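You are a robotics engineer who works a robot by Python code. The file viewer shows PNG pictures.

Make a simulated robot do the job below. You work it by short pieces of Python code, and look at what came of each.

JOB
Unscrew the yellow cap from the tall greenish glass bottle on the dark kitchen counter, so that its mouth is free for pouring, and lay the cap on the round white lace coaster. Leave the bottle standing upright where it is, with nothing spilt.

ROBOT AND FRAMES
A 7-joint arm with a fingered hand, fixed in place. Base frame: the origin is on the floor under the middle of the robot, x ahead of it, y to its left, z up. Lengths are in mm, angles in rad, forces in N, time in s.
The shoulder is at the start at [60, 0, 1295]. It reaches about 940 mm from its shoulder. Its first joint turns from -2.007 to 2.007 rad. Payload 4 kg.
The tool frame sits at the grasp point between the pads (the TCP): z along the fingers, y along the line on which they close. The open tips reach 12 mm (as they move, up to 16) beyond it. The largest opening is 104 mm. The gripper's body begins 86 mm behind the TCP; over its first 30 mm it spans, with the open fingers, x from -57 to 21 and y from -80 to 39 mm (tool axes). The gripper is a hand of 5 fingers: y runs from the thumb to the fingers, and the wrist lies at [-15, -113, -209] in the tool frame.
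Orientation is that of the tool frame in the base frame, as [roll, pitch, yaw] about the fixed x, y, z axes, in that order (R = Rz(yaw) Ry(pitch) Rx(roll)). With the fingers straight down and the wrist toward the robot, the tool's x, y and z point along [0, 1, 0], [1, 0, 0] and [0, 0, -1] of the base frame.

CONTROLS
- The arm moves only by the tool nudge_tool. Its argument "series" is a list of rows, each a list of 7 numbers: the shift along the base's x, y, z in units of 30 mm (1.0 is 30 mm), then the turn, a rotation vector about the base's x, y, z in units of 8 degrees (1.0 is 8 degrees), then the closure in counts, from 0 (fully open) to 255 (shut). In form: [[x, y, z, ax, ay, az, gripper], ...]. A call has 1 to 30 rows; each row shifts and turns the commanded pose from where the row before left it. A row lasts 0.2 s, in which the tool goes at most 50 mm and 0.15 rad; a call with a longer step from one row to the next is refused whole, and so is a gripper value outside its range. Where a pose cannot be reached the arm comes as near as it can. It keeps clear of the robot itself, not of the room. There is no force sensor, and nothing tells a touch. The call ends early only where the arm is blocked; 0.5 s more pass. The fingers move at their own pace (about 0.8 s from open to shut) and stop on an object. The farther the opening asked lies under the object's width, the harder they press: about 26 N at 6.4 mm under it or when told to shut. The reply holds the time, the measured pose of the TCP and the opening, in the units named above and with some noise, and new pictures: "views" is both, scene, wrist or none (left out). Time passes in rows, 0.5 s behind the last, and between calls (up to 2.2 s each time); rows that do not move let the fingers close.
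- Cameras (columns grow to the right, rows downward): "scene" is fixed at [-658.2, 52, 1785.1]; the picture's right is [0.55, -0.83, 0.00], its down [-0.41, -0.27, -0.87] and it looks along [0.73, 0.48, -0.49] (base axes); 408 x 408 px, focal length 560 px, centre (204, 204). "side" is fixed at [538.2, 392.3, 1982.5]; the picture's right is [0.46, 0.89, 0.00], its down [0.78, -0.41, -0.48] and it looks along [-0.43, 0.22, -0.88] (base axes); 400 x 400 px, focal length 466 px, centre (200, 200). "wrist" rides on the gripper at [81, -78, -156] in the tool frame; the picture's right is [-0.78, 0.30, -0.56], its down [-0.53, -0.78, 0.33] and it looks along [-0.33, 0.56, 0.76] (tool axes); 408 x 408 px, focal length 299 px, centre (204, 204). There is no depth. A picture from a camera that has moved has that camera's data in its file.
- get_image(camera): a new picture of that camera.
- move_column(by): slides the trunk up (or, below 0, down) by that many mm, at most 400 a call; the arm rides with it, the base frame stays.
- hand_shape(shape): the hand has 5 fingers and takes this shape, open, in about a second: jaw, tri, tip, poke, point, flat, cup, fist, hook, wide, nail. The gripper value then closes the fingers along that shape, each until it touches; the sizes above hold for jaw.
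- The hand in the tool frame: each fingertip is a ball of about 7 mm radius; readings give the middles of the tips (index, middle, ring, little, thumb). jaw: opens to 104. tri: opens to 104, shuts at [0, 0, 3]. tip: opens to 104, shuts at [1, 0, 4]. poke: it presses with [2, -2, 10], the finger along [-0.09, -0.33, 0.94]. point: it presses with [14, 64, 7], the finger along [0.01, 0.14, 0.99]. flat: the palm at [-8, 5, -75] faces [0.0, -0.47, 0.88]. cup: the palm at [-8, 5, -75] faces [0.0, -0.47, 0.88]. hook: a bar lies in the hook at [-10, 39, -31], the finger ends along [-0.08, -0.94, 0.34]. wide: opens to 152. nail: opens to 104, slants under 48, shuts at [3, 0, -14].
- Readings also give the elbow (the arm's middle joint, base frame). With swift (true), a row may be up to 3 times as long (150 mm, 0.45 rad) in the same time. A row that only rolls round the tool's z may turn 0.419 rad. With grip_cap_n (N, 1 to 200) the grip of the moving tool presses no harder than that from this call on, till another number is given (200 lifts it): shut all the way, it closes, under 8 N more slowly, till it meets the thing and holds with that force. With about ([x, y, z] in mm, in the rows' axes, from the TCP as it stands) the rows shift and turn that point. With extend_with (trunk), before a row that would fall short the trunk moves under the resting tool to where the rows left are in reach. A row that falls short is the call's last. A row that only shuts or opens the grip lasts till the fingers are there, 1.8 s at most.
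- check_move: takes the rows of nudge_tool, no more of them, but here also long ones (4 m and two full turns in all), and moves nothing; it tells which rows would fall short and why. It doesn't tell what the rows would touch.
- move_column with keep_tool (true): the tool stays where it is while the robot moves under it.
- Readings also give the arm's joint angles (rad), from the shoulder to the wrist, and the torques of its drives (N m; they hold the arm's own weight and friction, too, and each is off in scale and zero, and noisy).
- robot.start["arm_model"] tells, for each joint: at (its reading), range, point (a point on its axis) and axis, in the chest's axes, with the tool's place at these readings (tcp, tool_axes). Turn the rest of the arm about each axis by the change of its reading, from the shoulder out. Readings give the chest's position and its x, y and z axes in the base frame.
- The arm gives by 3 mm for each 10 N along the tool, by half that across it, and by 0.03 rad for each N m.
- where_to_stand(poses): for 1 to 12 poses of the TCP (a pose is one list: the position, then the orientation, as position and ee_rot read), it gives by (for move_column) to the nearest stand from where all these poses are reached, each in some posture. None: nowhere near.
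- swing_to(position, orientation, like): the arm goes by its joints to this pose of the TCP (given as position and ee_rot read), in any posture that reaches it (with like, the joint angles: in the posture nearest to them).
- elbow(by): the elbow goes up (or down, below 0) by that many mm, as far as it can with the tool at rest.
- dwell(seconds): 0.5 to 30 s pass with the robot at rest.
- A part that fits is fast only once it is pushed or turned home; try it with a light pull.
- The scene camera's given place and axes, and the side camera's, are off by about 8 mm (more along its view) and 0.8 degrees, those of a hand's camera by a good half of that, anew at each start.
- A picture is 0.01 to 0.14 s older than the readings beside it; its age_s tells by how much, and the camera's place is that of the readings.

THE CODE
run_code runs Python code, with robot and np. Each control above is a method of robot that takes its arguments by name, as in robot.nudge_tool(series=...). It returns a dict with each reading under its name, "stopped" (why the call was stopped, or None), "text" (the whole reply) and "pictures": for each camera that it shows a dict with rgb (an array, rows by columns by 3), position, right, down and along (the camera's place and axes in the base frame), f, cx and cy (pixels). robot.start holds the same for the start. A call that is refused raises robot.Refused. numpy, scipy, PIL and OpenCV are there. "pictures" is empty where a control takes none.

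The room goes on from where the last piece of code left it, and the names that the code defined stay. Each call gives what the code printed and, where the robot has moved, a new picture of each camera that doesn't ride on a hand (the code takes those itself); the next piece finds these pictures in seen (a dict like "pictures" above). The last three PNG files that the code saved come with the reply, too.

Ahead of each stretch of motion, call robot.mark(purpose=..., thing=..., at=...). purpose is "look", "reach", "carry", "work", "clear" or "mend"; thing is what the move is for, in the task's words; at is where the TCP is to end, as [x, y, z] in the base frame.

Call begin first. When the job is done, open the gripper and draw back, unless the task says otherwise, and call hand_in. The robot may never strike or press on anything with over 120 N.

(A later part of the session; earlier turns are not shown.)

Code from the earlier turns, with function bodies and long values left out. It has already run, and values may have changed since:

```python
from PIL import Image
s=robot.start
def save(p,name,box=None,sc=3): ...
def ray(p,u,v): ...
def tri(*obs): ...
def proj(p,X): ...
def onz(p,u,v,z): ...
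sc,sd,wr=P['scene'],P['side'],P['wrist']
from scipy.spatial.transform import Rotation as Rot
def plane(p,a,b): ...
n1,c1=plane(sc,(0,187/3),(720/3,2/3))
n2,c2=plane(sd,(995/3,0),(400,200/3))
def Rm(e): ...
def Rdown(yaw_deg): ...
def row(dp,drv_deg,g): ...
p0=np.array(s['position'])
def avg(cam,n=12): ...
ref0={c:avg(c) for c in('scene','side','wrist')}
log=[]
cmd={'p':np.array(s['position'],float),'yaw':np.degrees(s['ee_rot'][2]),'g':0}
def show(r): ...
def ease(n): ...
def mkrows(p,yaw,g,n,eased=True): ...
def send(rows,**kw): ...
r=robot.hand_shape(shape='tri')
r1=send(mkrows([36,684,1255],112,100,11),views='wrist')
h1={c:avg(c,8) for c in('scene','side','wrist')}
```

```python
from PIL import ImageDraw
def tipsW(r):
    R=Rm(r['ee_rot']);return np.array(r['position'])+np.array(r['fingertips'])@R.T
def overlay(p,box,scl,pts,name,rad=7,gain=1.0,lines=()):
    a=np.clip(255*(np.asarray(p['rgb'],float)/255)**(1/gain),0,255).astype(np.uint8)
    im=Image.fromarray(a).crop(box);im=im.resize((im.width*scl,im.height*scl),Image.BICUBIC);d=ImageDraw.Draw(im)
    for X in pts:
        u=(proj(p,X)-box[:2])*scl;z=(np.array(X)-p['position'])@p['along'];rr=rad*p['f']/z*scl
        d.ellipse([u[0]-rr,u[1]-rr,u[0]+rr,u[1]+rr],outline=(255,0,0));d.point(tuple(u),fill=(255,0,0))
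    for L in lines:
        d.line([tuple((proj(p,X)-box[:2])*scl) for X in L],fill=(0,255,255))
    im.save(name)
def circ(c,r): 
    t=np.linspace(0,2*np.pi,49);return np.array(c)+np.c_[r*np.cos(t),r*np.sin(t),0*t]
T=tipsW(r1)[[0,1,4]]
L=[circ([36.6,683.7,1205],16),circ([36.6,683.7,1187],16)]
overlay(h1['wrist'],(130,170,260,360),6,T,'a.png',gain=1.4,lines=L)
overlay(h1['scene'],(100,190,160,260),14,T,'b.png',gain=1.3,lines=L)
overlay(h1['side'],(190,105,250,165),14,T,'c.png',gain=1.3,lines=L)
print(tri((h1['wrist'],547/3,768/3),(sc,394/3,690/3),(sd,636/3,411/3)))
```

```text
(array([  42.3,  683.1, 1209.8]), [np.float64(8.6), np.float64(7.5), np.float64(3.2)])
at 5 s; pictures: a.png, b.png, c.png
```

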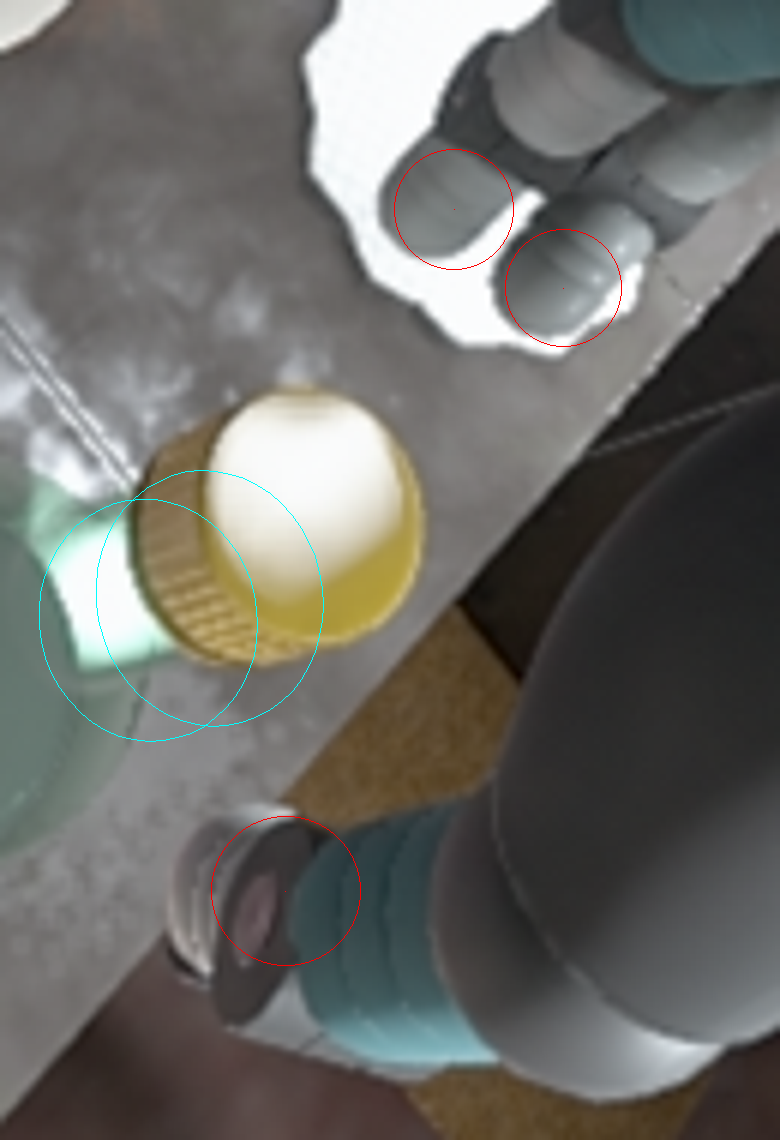

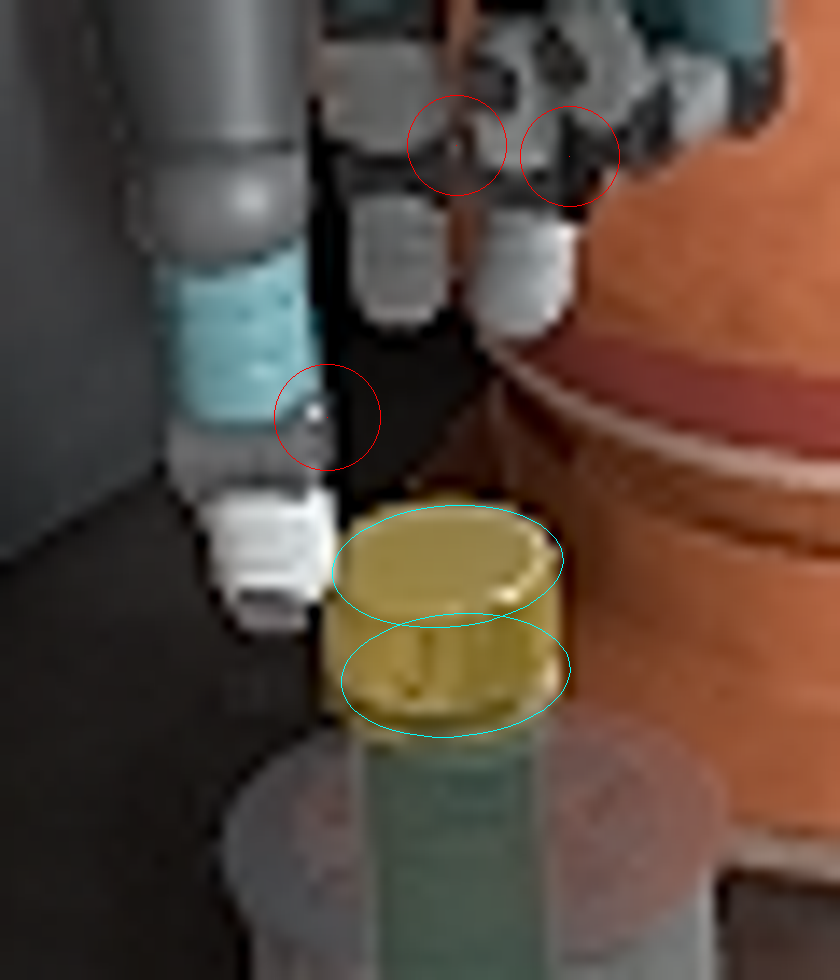

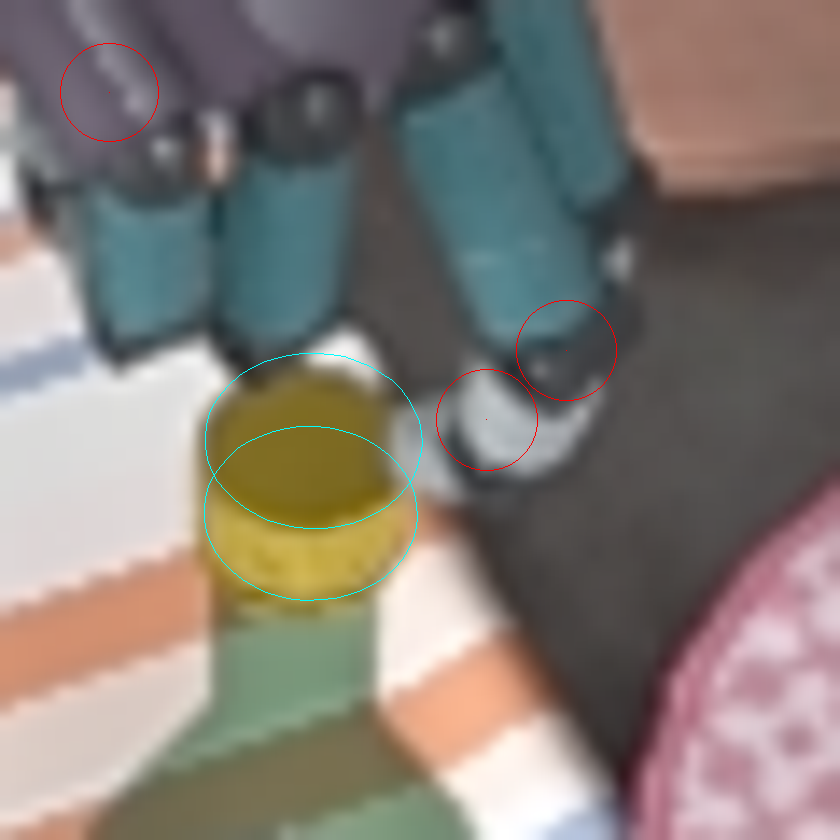

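```python
from scipy.optimize import least_squares
def corr(p,c,Rtool=None):
    # c: 3 shift (camera axes), 3 rotvec (camera axes)
    A=np.array([p['right'],p['down'],p['along']],float).T
    U,_,Vt=np.linalg.svd(A);A=U@Vt
    B=A@Rot.from_rotvec(c[3:]).as_matrix()
    q=dict(p);q['position']=np.array(p['position'])+A@c[:3];q['right'],q['down'],q['along']=B.T
    return q
T1=tipsW(r1);T0=tipsW(s)
W0,W1=ref0['wrist'],h1['wrist']
known=[('scene',sc,T1[0],(100+400/14,190+279/14),0.5),('scene',sc,T1[1],(100+519/14,190+288/14),0.5),('scene',sc,T1[4],(100+272/14,190+572/14),1.0),
('side',sd,T1[1],(190+440/14,105+448/14),0.8),
('wrist',W1,T1[0],(130+437/6,170+200/6),0.7),('wrist',W1,T1[1],(130+552/6,170+280/6),0.7),('wrist',W1,T1[4],(130+250/6,170+888/6),3),
('scene',sc,T0[4],(782/3,498/3),1.5),('scene',sc,T0[0],(868/3,428/3),1.2),('scene',sc,T0[1],(900/3,433/3),1.2),('scene',sc,T0[2],(930/3,432/3),1.2),
('side',sd,T0[0],(212/3,492/3),1.5),('side',sd,T0[1],(180/3,508/3),1.5),('side',sd,T0[2],(144/3,519/3),1.5),('side',sd,T0[3],(93/3,504/3),1.5)]
shared={'cap':[('wrist',W1,(182.3,255.8),0.5),('scene',sc,(131.6,230.0),0.4),('side',sd,(211.8,136.9),0.4)],
'tap':[('wrist',W1,(781/3,355/3),1),('scene',sc,(692/3,620/3),1),('side',sd,(1040/3,1067/3),1),('wrist',W0,(72/2,68/2),1)],
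'coaster':[('scene',sc,(697/3,845/3),0.8),('side',sd,(825/3,1032/3),0.6),('wrist',W0,(57/2,254/2),2),('wrist',W1,(632/3,585/3),2.5)],
'towel':[('scene',sc,(190/3,1083/3),1),('side',sd,(703/3,497/3),1)],
'knob':[('wrist',W1,(398/3,320/3),1),('side',sd,(988/3,686/3),1)],
'saucer':[('wrist',W1,(318/3,428/3),1.5),('side',sd,(953/3,752/3),1),('scene',sc,(408/3,838/3),1)],
'liq':[('wrist',W1,(338/3,850/3),1),('scene',sc,(100+249/7,210+592/7),0.5),('side',sd,(170+360/9,115+566/9),0.5)],
'trivet':[('side',sd,(850/3,512/3),1),('scene',sc,(150/3,981/3),1.5)],
'butter':[('wrist',W1,(895/3,288/3),1),('scene',sc,(928/3,557/3),1),('wrist',W0,(256/2,4/2),2)],
}
names=list(shared);ci={'scene':0,'side':1,'wrist':2}
def unpack(x): return x[:18].reshape(3,6),dict(zip(names,x[18:].reshape(-1,3)))
def res(x,verbose=False):
    C,X=unpack(x);o=[]
    for c,k in zip(C,(1,1,0.6)): o+=list(c[:3]/(np.array([5,5,9])*k))+list(c[3:]/(0.009*k))
    for cam,p,Xk,uv,sg in known:
        e=proj(corr(p,C[ci[cam]]),Xk)-uv;o+=list(e/sg)
        if verbose: print('known',cam,e.round(1))
    for n in names:
        for cam,p,uv,sg in shared[n]:
            e=proj(corr(p,C[ci[cam]]),X[n])-uv;o+=list(e/sg)
            if verbose: print(n,cam,e.round(1))
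    o+=list((X['cap']-X['liq'])[:2]/0.5)
    o+=[(X['coaster'][2]-X['trivet'][2]+4)/4,(X['coaster'][2]-X['towel'][2]+3)/4]
    return np.array(o)
x0=np.r_[np.zeros(18),np.concatenate([tri(*[(p,*uv) for _,p,uv,_ in shared[n]])[0] for n in names])]
sol=least_squares(res,x0,loss='soft_l1',x_scale='jac');C,X=unpack(sol.x);res(sol.x,True)
cov=np.linalg.inv(sol.jac.T@sol.jac);sdv=np.sqrt(np.diag(cov))[18:].reshape(-1,3)
print(C.round(4))
for n,e in zip(names,sdv): print(n,X[n].round(1),e.round(1))
cp=X['cap'];L=[circ(cp,16),circ(cp-[0,0,20],16)]
overlay(corr(h1['wrist'],C[2]),(130,170,260,360),6,T,'a.png',gain=1.4,lines=L)
overlay(corr(h1['scene'],C[0]),(100,190,160,260),14,T,'b.png',gain=1.3,lines=L)
overlay(corr(h1['side'],C[1]),(190,105,250,165),14,T,'c.png',gain=1.3,lines=L)
```

```text
known scene [ 0.4 -0.2]
known scene [-0.  -0.1]
known scene [ 0.3 -1.5]
known side [ 0.2 -0.1]
known wrist [0.2 0.1]
known wrist [-0.5  0.1]
known wrist [1.5 0. ]
known scene [-0.9  1. ]
known scene [ 0.5 -0.4]
known scene [-0.5  0.1]
known scene [-0.3  0.3]
known side [ 0.6 -0.2]
known side [0.1 0. ]
known side [-0.9 -0.5]
known side [1.1 0.5]
cap wrist [ 0.1 -0. ]
cap scene [-0.4  0.1]
cap side [-0.1  0. ]
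tap wrist [ 0.3 -0. ]
tap scene [ 0.3 -0.1]
tap side [-0.2  0.4]
tap wrist [-1.   0.1]
coaster scene [0.2 0.2]
coaster side [ 0.1 -0.1]
coaster wrist [-0.2  0.9]
coaster wrist [ 0.2 -0.6]
towel scene [0.1 0.4]
towel side [0.3 0.1]
knob wrist [-0.1 -0.2]
knob side [-0.3  0.2]
saucer wrist [ 1.  -0.1]
saucer side [ 0.1 -0.1]
saucer scene [-0.4  0.3]
liq wrist [ 0.1 -0.3]
liq scene [0.1 0. ]
liq side [-0.1  0. ]
trivet side [-0.1 -0.8]
trivet scene [ 0.9 -0.8]
butter wrist [-0.   0.2]
butter scene [ 0.1 -0.1]
butter wrist [-0.4 -0.6]
[[-3.3072e+00 -2.5009e+00  3.5371e+00  1.4100e-02  9.0000e-03  1.7000e-03]
 [ 2.3698e+00  8.3100e-02  5.3952e+00  5.0000e-03  4.4000e-03 -5.0000e-04]
 [ 2.2952e+00  1.5819e+00  2.3039e+00  2.7000e-03 -2.0000e-03 -4.8000e-03]]
cap [  46.7  683.4 1222.1] [0.8 0.5 1. ]
tap [ 514.7  731.8 1045.5] [2.9 2.4 3.2]
coaster [412.7 661.1 882.6] [2.5 2.2 3.4]
towel [-52.5 820.1 888. ] [2.5 3.  3.7]
knob [ 267.9  873.8 1020.4] [2.5 2.2 3.5]
saucer [268.4 877.5 890.9] [2.7 2.8 4.2]
liq [  46.6  683.5 1066.3] [0.9 0.6 1.6]
trivet [ 19.1 936.2 881.6] [3.4 3.8 5.1]
butter [1040.8  716.1  894.4] [16.6  5.6  9.4]
at 5 s; pictures: a.png, b.png, c.png
```

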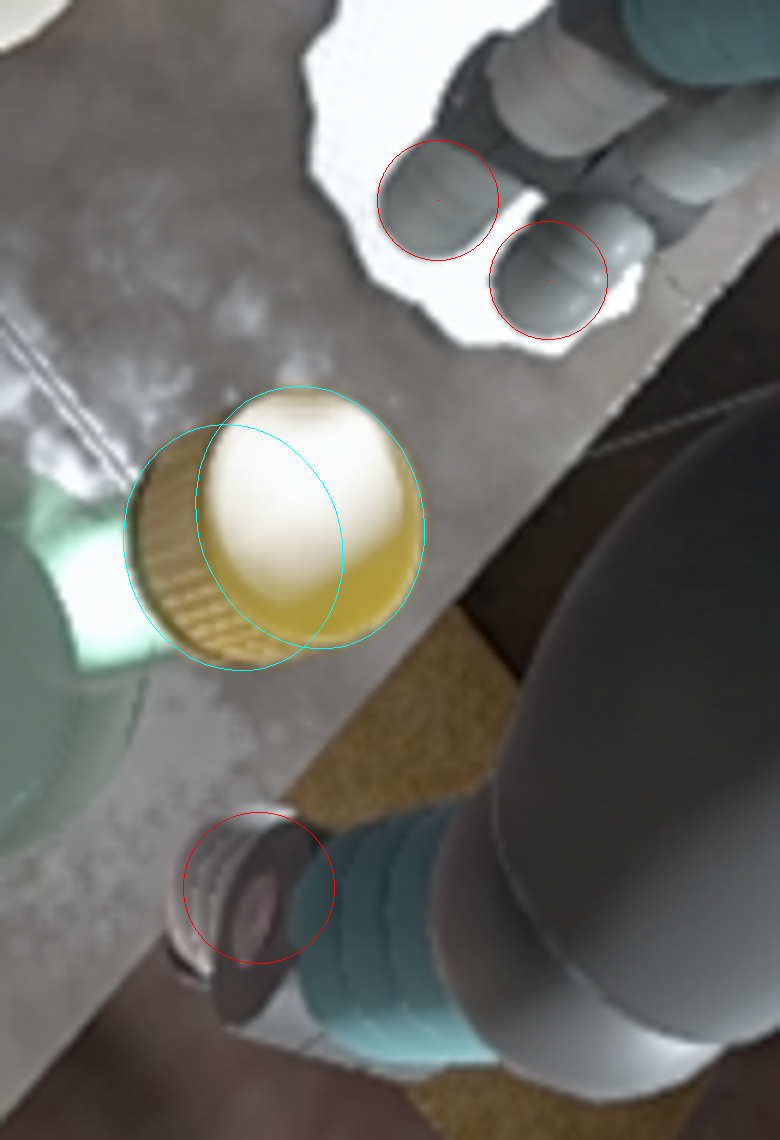

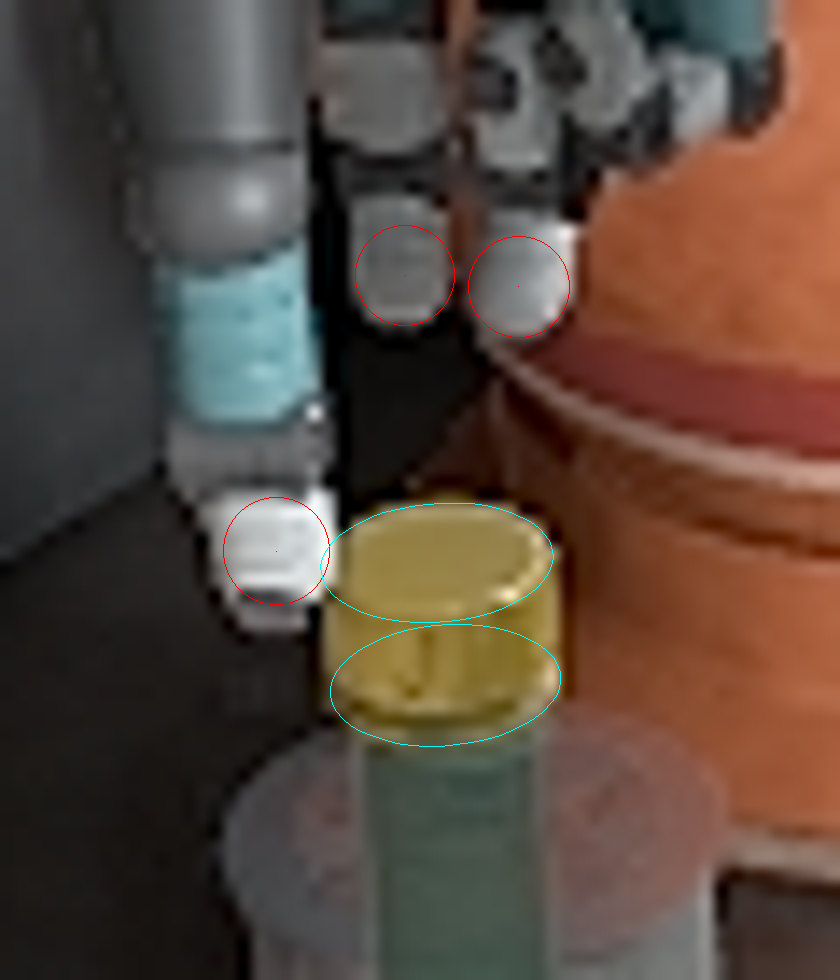

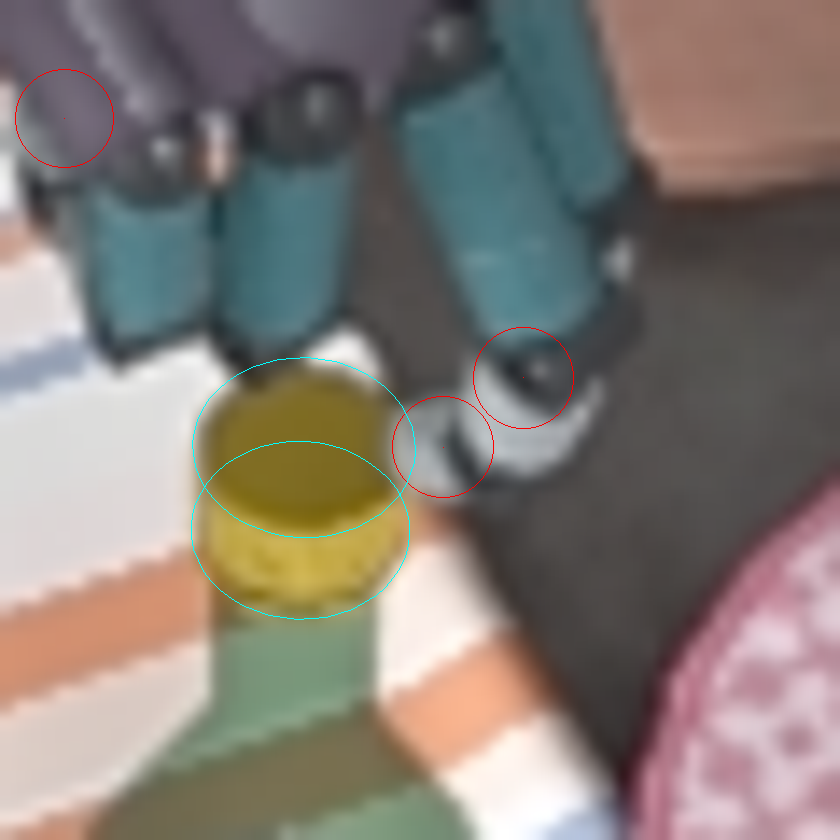

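```python
robot.mark(purpose='reach',thing='yellow cap',at=[47,684,1218.5])
r2=send(mkrows([47.0,684.0,1218.8],112,140,5))
h2={c:avg(c,8) for c in('scene','side','wrist')}
T=tipsW(r2)[[0,1,4]];L=[circ(cp,15.7),circ(cp-[0,0,18.5],15.7)]
overlay(corr(h2['wrist'],C[2]),(130,170,280,340),6,T,'a.png',gain=1.4,lines=L)
overlay(corr(h2['scene'],C[0]),(100,200,160,270),14,T,'b.png',gain=1.3,lines=L)
overlay(corr(h2['side'],C[1]),(180,105,250,175),12,T,'c.png',gain=1.3,lines=L)
```

```text
t 6.1 pos [47.1, 682.1, 1220.1] rpy [-1.7974e+02  1.1000e-01  1.1167e+02] open 47.6 stop None
  cmd [  47.   684.  1218.8] 112.0 tips [[9.7, 31.1, 3.2], [-9.3, 30.9, 4.1], [-24.8, -6.5, -55.8], [-36.9, -7.6, -61.9], [0.1, -33.0, 3.8]]
  q [-1.646, 0.974, 0.26, 0.787, -0.871, 1.363, 1.581] tau [0.01, -24.85, 1.32, -6.98, -0.87, -0.02, 0.07] chest [-0.7, 3.5, 1294.5]
at 6 s; pictures: scene, side, a.png, b.png, c.png
```

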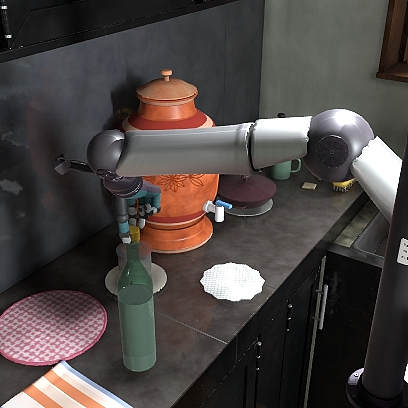

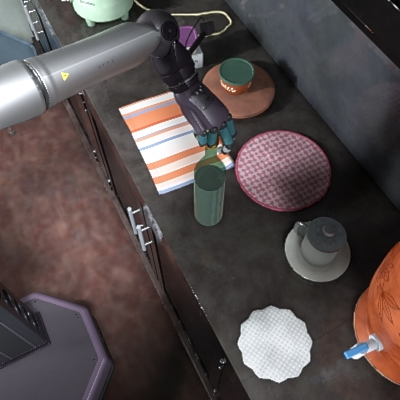

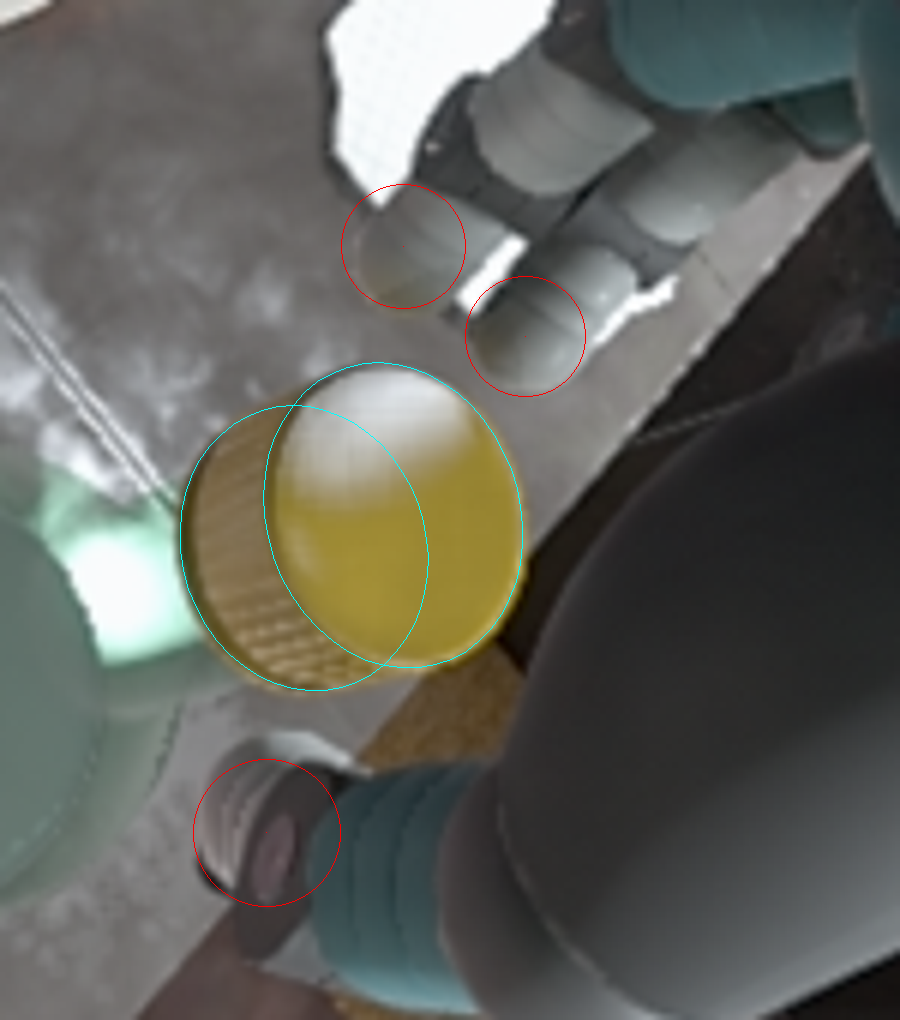

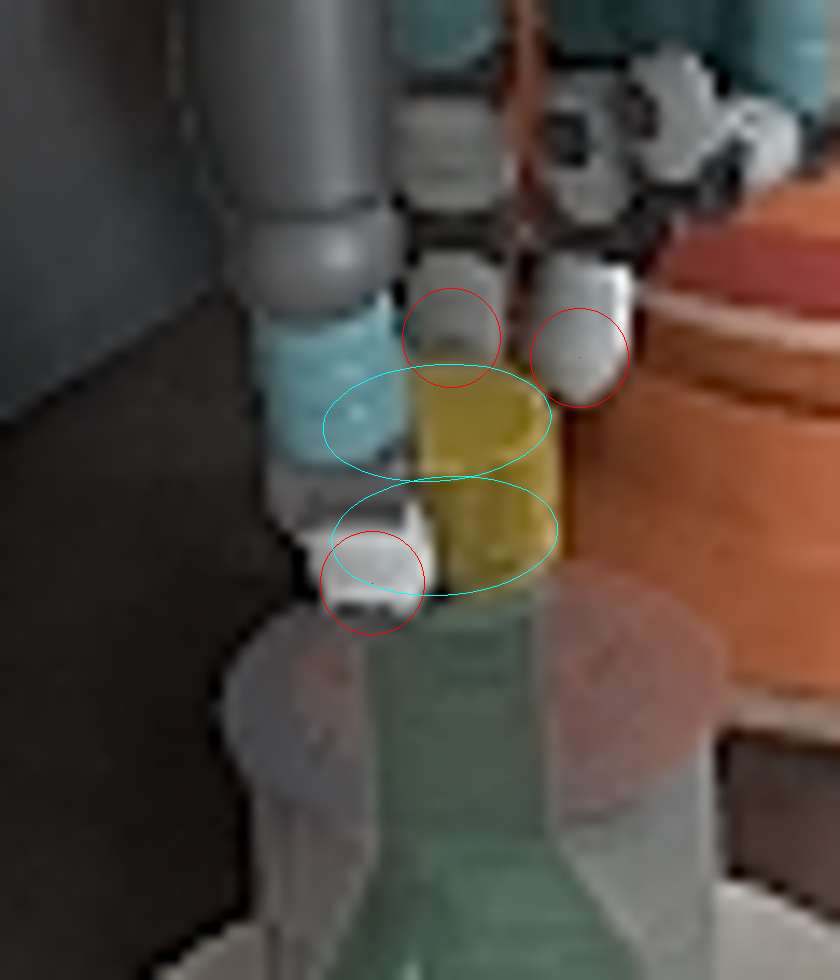

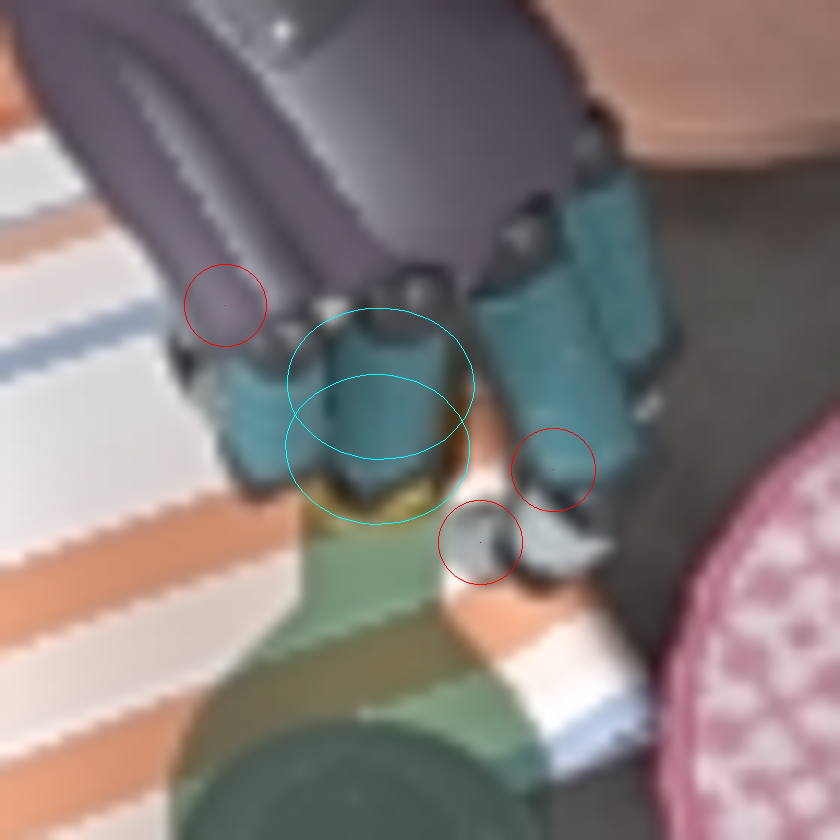

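```python
r3=send([row([0,0.7,-1.0],[0,0,0],160),row([0,0,0],[0,0,0],255)])
h3={c:avg(c,8) for c in('scene','side','wrist')}
def capcentre(r):
    t=np.array(r['fingertips'])[[0,1,4]][:,:2]
    A=np.c_[2*t,np.ones(3)];b=(t**2).sum(1);x=np.linalg.solve(A,b);return x[:2].round(1),np.sqrt(x[2]+x[:2]@x[:2]).round(1)
print('circle through tips',capcentre(r3))
from scipy import ndimage as ndi
def hshift(a,b,rows,cols):
    # horizontal sub-pixel shift of b against a, on the given edge columns
    A=np.asarray(a['rgb'],float);B=np.asarray(b['rgb'],float);out=[]
    for c0,c1 in cols:
        best=[]
        ds=np.arange(-3,3.01,0.05)
        for d in ds:
            Bs=ndi.shift(B[rows[0]:rows[1],c0-6:c1+6],(0,-d,0),order=3,mode='nearest')[:,6:-6]
            ga=np.diff(A[rows[0]:rows[1],c0:c1],axis=1).ravel();gb=np.diff(Bs,axis=1).ravel()
            best.append(ga@gb/np.linalg.norm(ga)/np.linalg.norm(gb))
        i=int(np.argmax(best));out.append((round(ds[i],2),round(best[i],2)))
    return out
def tilt(h,ref):
    print(' scene neck',hshift(ref['scene'],h['scene'],(248,259),[(123,130),(136,143)]),'base',hshift(ref['scene'],h['scene'],(345,362),[(119,126),(152,159)]))
    print(' side neck',hshift(ref['side'],h['side'],(150,156),[(202,209),(213,220)]),'body',hshift(ref['side'],h['side'],(170,182),[(191,198),(222,229)]),'base',hshift(ref['side'],h['side'],(203,215),[(191,198),(219,226)]))
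tilt(h2,h1);tilt(h3,h2)
T=tipsW(r3)[[0,1,4]]
overlay(corr(h3['wrist'],C[2]),(30,170,280,340),5,T,'a.png',gain=1.4,lines=L)
overlay(corr(h3['scene'],C[0]),(100,200,160,270),14,T,'b.png',gain=1.3,lines=L)
```

```text
t 7.7 pos [46.6, 681.9, 1218.7] rpy [-1.7979e+02  1.7000e-01  1.1178e+02] open 22.0 stop None
  cmd [  47.   684.7 1217.8] 112.0 tips [[9.5, 18.5, 4.8], [-8.5, 18.0, 3.3], [-25.3, -6.6, -58.5], [-35.7, -8.4, -65.3], [-0.7, -20.4, 2.2]]
  q [-1.648, 0.979, 0.26, 0.784, -0.871, 1.36, 1.58] tau [0.06, -25.54, 1.03, -6.95, -1.12, 0.17, 0.01] chest [-0.8, 3.6, 1294.5]
circle through tips (array([ 1. , -0.1]), np.float64(20.4))
 scene neck [(np.float64(-0.05), np.float64(0.93)), (np.float64(-0.0), np.float64(0.99))] base [(np.float64(-0.0), np.float64(1.0)), (np.float64(-0.0), np.float64(1.0))]
 side neck [(np.float64(-0.0), np.float64(1.0)), (np.float64(-0.1), np.float64(0.84))] body [(np.float64(-0.0), np.float64(1.0)), (np.float64(-0.0), np.float64(1.0))] base [(np.float64(-0.0), np.float64(1.0)), (np.float64(-0.0), np.float64(1.0))]
 scene neck [(np.float64(0.2), np.float64(0.83)), (np.float64(0.05), np.float64(0.94))] base [(np.float64(-0.05), np.float64(0.98)), (np.float64(-0.05), np.float64(0.98))]
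 side neck [(np.float64(0.15), np.float64(0.99)), (np.float64(0.15), np.float64(0.76))] body [(np.float64(0.1), np.float64(0.98)), (np.float64(0.15), np.float64(0.93))] base [(np.float64(0.3), np.float64(0.96)), (np.float64(0.1), np.float64(0.97))]
at 8 s; pictures: scene, side, a.png, b.png
```

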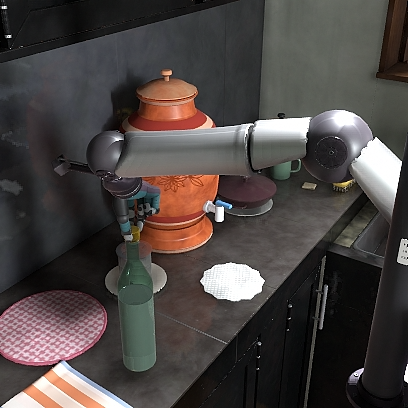

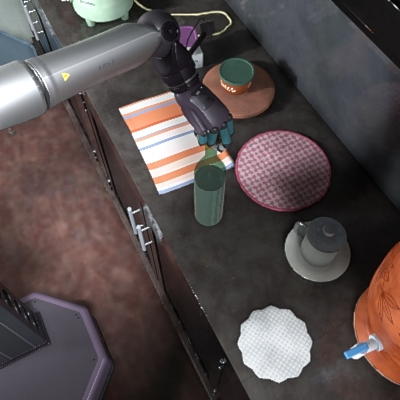

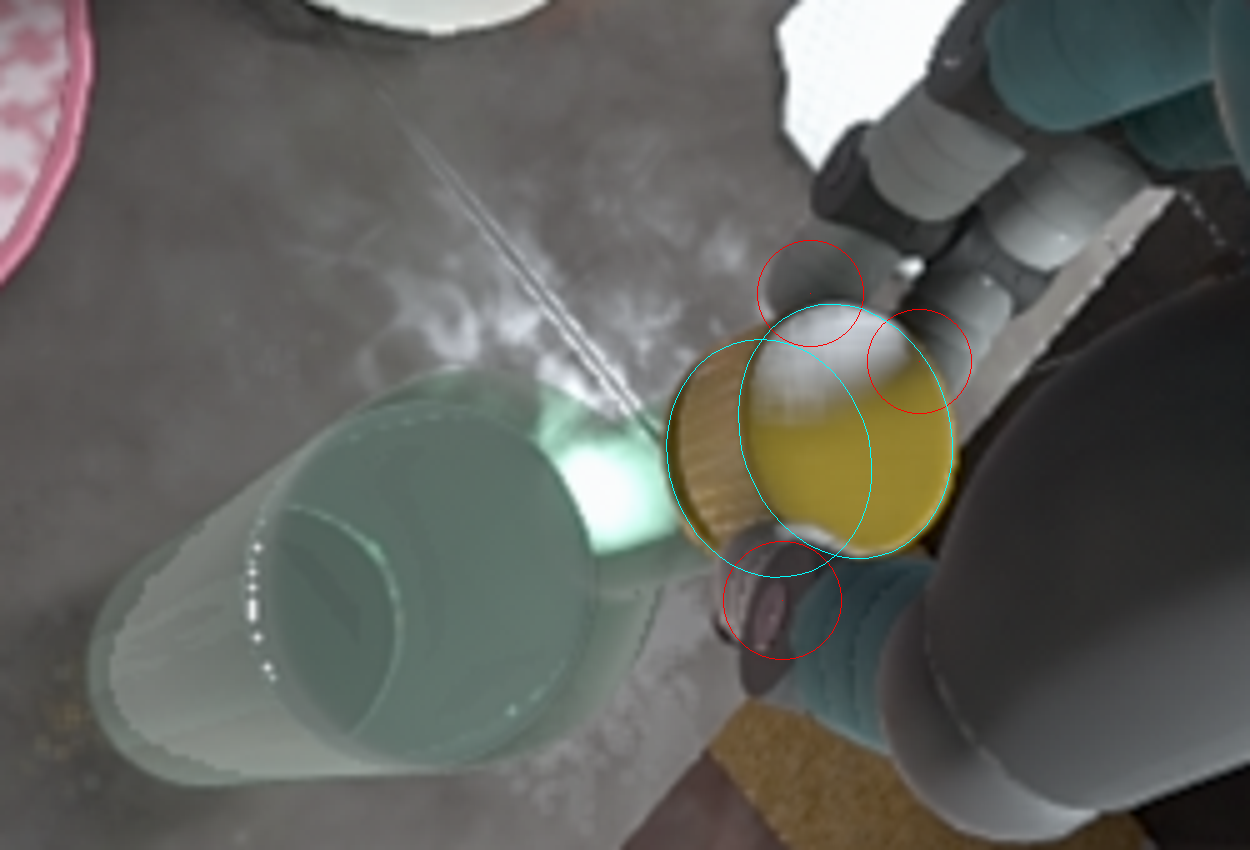

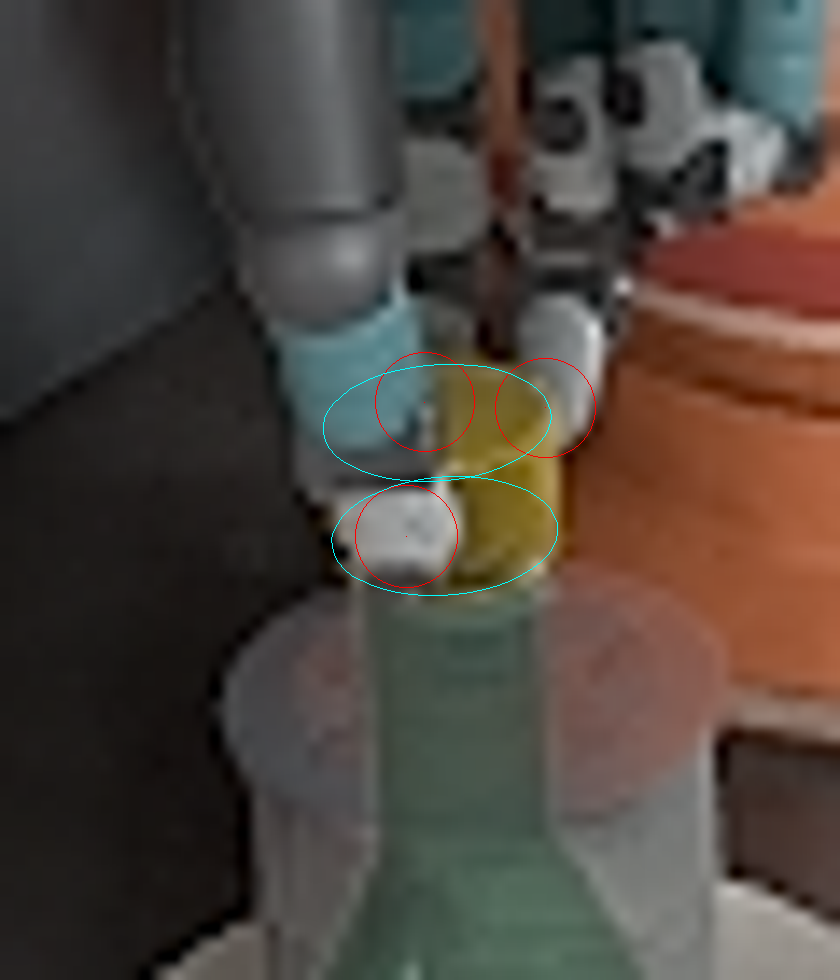

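```python
AM=s['arm_model']
def fk(q,r=None):
    pts=[np.array(p,float) for p in AM['point']];ax=[np.array(a,float)/np.linalg.norm(a) for a in AM['axis']]
    tcp=np.array(AM['tcp'],float);Rt=np.array(AM['tool_axes'],float).T
    for i in range(7):
        R=Rot.from_rotvec(ax[i]*(q[i]-AM['at'][i])).as_matrix();o=pts[i].copy()
        for j in range(i+1,7): pts[j]=o+R@(pts[j]-o);ax[j]=R@ax[j]
        tcp=o+R@(tcp-o);Rt=R@Rt
    J=np.array([np.r_[np.cross(ax[i],tcp-pts[i])/1000,ax[i]] for i in range(7)]).T
    return tcp,Rt,J
def wrench(r,r0):
    # force and moment that the tool puts on the world
    J=fk(r['joint angles'])[2];dt=np.array(r['joint torques'])-np.array(r0['joint torques'])
    w=1/np.array([.4,.8,.3,.3,.1,.1,.06])
    A=J.T*w[:,None];pr=np.diag([1/5,1/5,1/100,1/.5,1/.5,1/2])
    return np.linalg.lstsq(np.r_[A,pr],np.r_[dt*w,np.zeros(6)],rcond=None)[0].round(2)
print(fk(r3['joint angles'])[2].round(2))
robot.mark(purpose='work',thing='yellow cap',at=[47,683,1216])
r4=send(mkrows(cmd['p']+[0,0,-7],112,255,3))
print('wrench',wrench(r4,r3),capcentre(r4))
h4={c:avg(c,8) for c in('scene','side','wrist')}
tilt(h4,h2)
T=tipsW(r4)[[0,1,4]];print(T.round(1))
overlay(corr(h4['wrist'],C[2]),(30,170,280,340),5,T,'a.png',gain=1.4,lines=L)
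overlay(corr(h4['scene'],C[0]),(100,200,160,270),14,T,'b.png',gain=1.3,lines=L)
```

```text
[[ 0.68  0.01 -0.44 -0.02 -0.19  0.1  -0.  ]
 [ 0.01 -0.07 -0.01 -0.25 -0.07 -0.21  0.04]
 [-0.   -0.68 -0.03 -0.37 -0.11 -0.01  0.01]
 [-0.   -1.   -0.06 -0.95 -0.26 -0.74  0.55]
 [ 0.   -0.08  0.83 -0.22  0.95 -0.31  0.23]
 [-1.    0.    0.56  0.21 -0.17 -0.6  -0.8 ]]
t 8.7 pos [46.3, 682.6, 1217.4] rpy [179.97  -0.29 111.78] open 20.9 stop None
  cmd [  47.   684.7 1210.8] 112.0 tips [[9.5, 18.5, 4.8], [-8.0, 18.4, 3.2], [-24.7, -6.2, -65.5], [-37.5, -6.9, -69.6], [0.2, -20.2, 3.4]]
  q [-1.648, 0.977, 0.257, 0.791, -0.874, 1.351, 1.59] tau [-0.06, -16.67, 1.54, -3.92, 0.23, 0.29, -0.13] chest [-1.1, 2.6, 1295.3]
wrench [-0.56  3.04 -9.94 -0.72  0.13 -0.29] (array([0.9, 0.1]), np.float64(20.3))
 scene neck [(np.float64(0.1), np.float64(0.89)), (np.float64(0.05), np.float64(0.96))] base [(np.float64(-0.05), np.float64(0.98)), (np.float64(-0.05), np.float64(0.98))]
 side neck [(np.float64(-0.0), np.float64(1.0)), (np.float64(0.05), np.float64(0.73))] body [(np.float64(0.05), np.float64(0.99)), (np.float64(0.05), np.float64(0.96))] base [(np.float64(0.2), np.float64(0.97)), (np.float64(0.05), np.float64(0.98))]
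[[  59.9  698.3 1212.7]
 [  66.4  682.  1214.2]
 [  27.5  675.3 1214. ]]
at 9 s; pictures: scene, side, a.png, b.png
```

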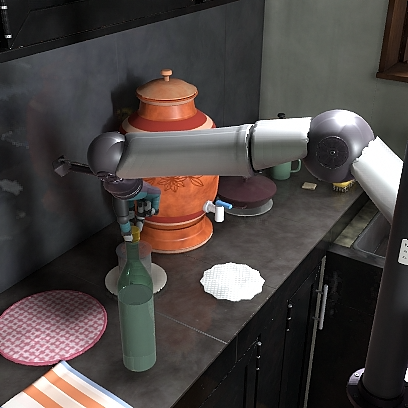

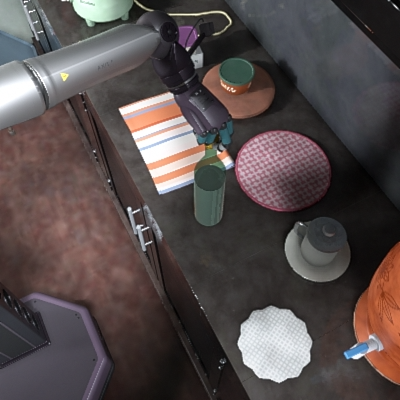

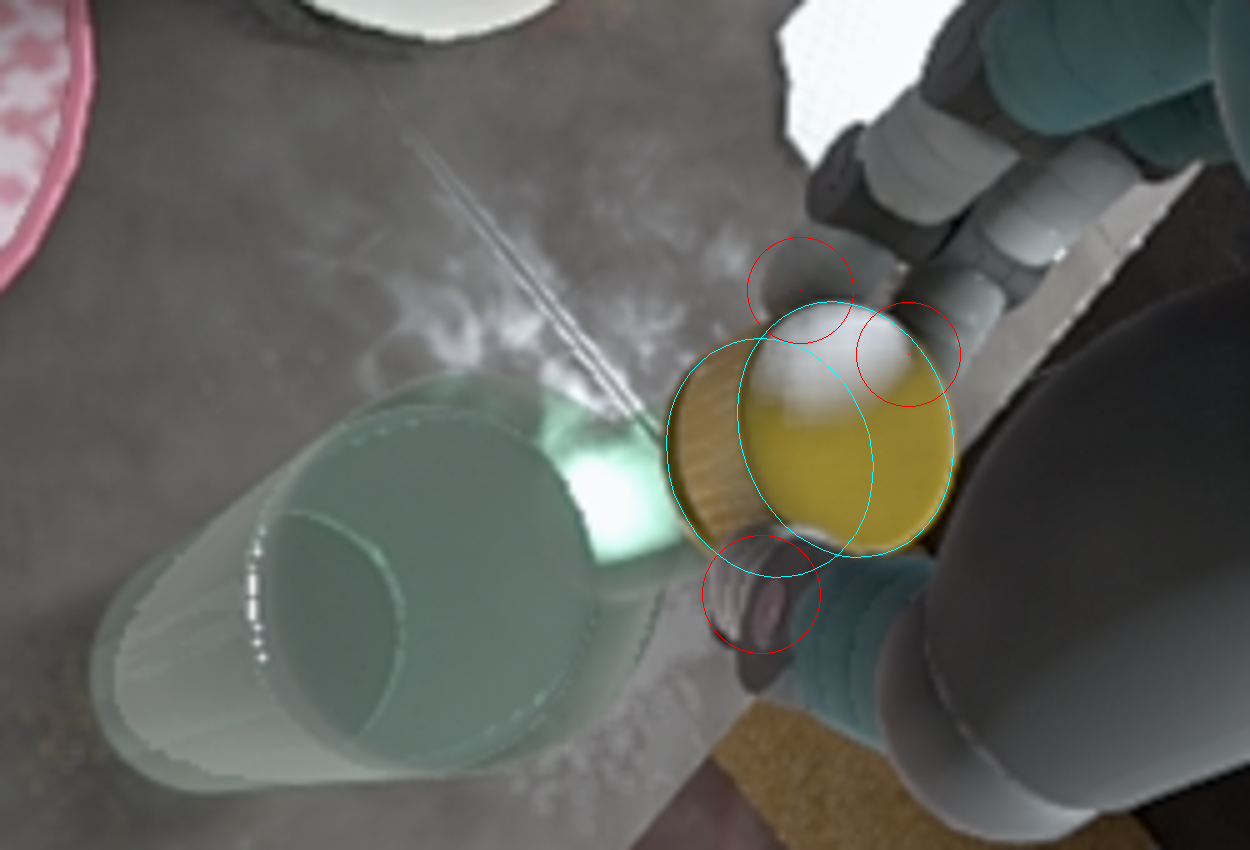

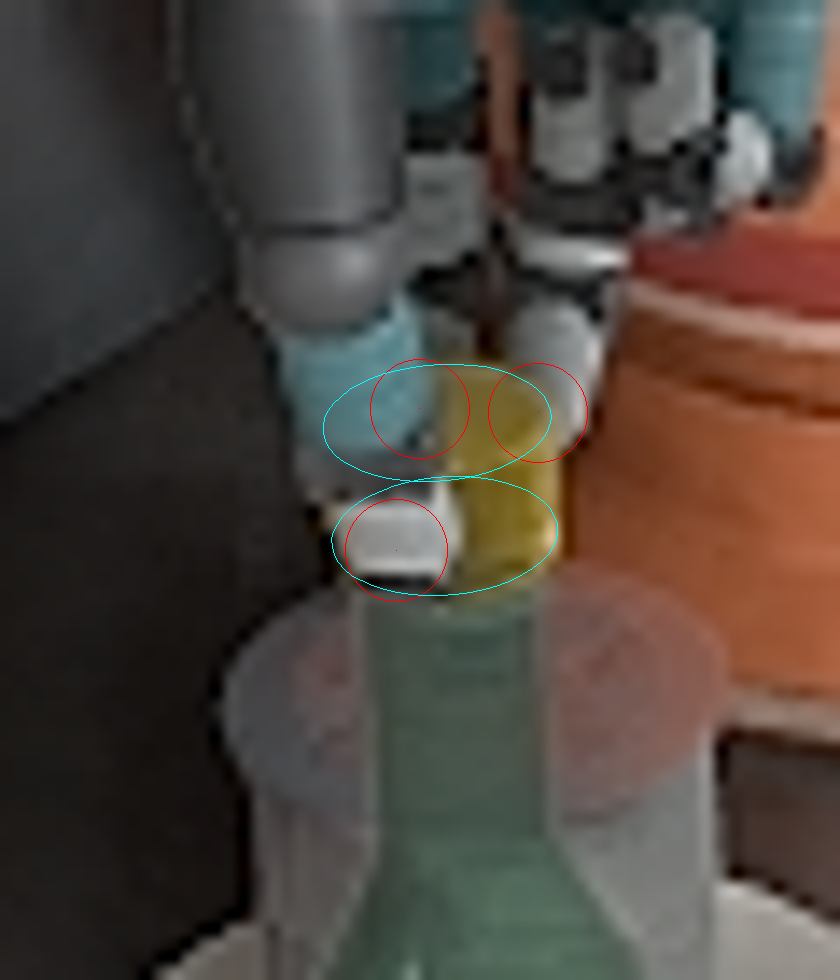

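```python
def turnrows(centre,off,yaw1,z1,n,g=255,eased=True):
    # turn about the bottle's axis; off = the cap's centre in the tool frame
    e=ease(n) if eased else np.linspace(0,1,n+1);rows=[];p=cmd['p'].copy();y=cmd['yaw']
    c0=cmd['p']+Rdown(cmd['yaw'])@np.r_[off,0];c1=np.r_[centre,z1]
    for t in e[1:]:
        yy=cmd['yaw']+(yaw1-cmd['yaw'])*t;pp=c0+(c1-c0)*t-Rdown(yy)@np.r_[off,0]
        rows.append(row(pp-p,[0,0,yy-y],g));p=pp;y=yy
    return rows
off=np.array([0.7,0.2])
rows=[row([0,-0.8,-2.5],[0,0,0],255)]
bak=dict(cmd);cmd['p']=cmd['p']+[0,-0.8,-2.5]
rows+=turnrows([47.0,684.2],off,147,cmd['p'][2],6);cmd.update(bak)
r5=send(rows)
print('wrench',wrench(r5,r3),capcentre(r5))
h5={c:avg(c,8) for c in('scene','side','wrist')}
tilt(h5,h2)
T=tipsW(r5)[[0,1,4]];print(T.round(1))
overlay(corr(h5['wrist'],C[2]),(30,170,280,340),5,T,'a.png',gain=1.4,lines=L)
def strip(hs,cam,box,scl,name,gain=1.3):
    ims=[]
    for h in hs:
        a=np.clip(255*(np.asarray(h[cam]['rgb'],float)/255)**(1/gain),0,255).astype(np.uint8)
        im=Image.fromarray(a).crop(box);ims.append(np.asarray(im.resize((im.width*scl,im.height*scl),Image.BICUBIC)))
    Image.fromarray(np.hstack(ims)).save(name)
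strip([h2,h4,h5],'scene',(110,215,165,380),7,'b.png');strip([h2,h4,h5],'side',(187,125,235,232),9,'c.png')
```

```text
t 10.8 pos [48.2, 684.7, 1217.9] rpy [ 1.7962e+02 -1.7000e-01  1.4628e+02] open 20.8 stop None
  cmd [  47.5  683.7 1208.3] 147.0 tips [[9.9, 19.8, 4.9], [-9.6, 16.7, 2.8], [-24.6, -4.3, -64.0], [-37.2, -5.5, -70.1], [6.1, -18.9, 2.5]]
  q [-1.463, 0.82, 0.401, 1.115, -0.93, 0.895, 1.169] tau [-0.76, -12.06, 2.25, -1.18, 0.59, 0.48, -0.42] chest [0.1, 1.3, 1294.7]
wrench [ -1.58   3.86 -15.56  -0.97   0.52   0.45] (array([2.9, 1. ]), np.float64(20.1))
 scene neck [(np.float64(-0.9), np.float64(0.87)), (np.float64(-0.95), np.float64(0.88))] base [(np.float64(-1.0), np.float64(0.97)), (np.float64(-1.0), np.float64(0.97))]
 side neck [(np.float64(0.05), np.float64(0.96)), (np.float64(0.2), np.float64(0.82))] body [(np.float64(0.15), np.float64(0.98)), (np.float64(0.2), np.float64(0.87))] base [(np.float64(0.5), np.float64(0.96)), (np.float64(0.1), np.float64(0.97))]
[[  51.   706.7 1213.2]
 [  65.5  693.3 1215.2]
 [  32.6  672.4 1215.3]]
at 11 s; pictures: scene, side, a.png, b.png, c.png
```

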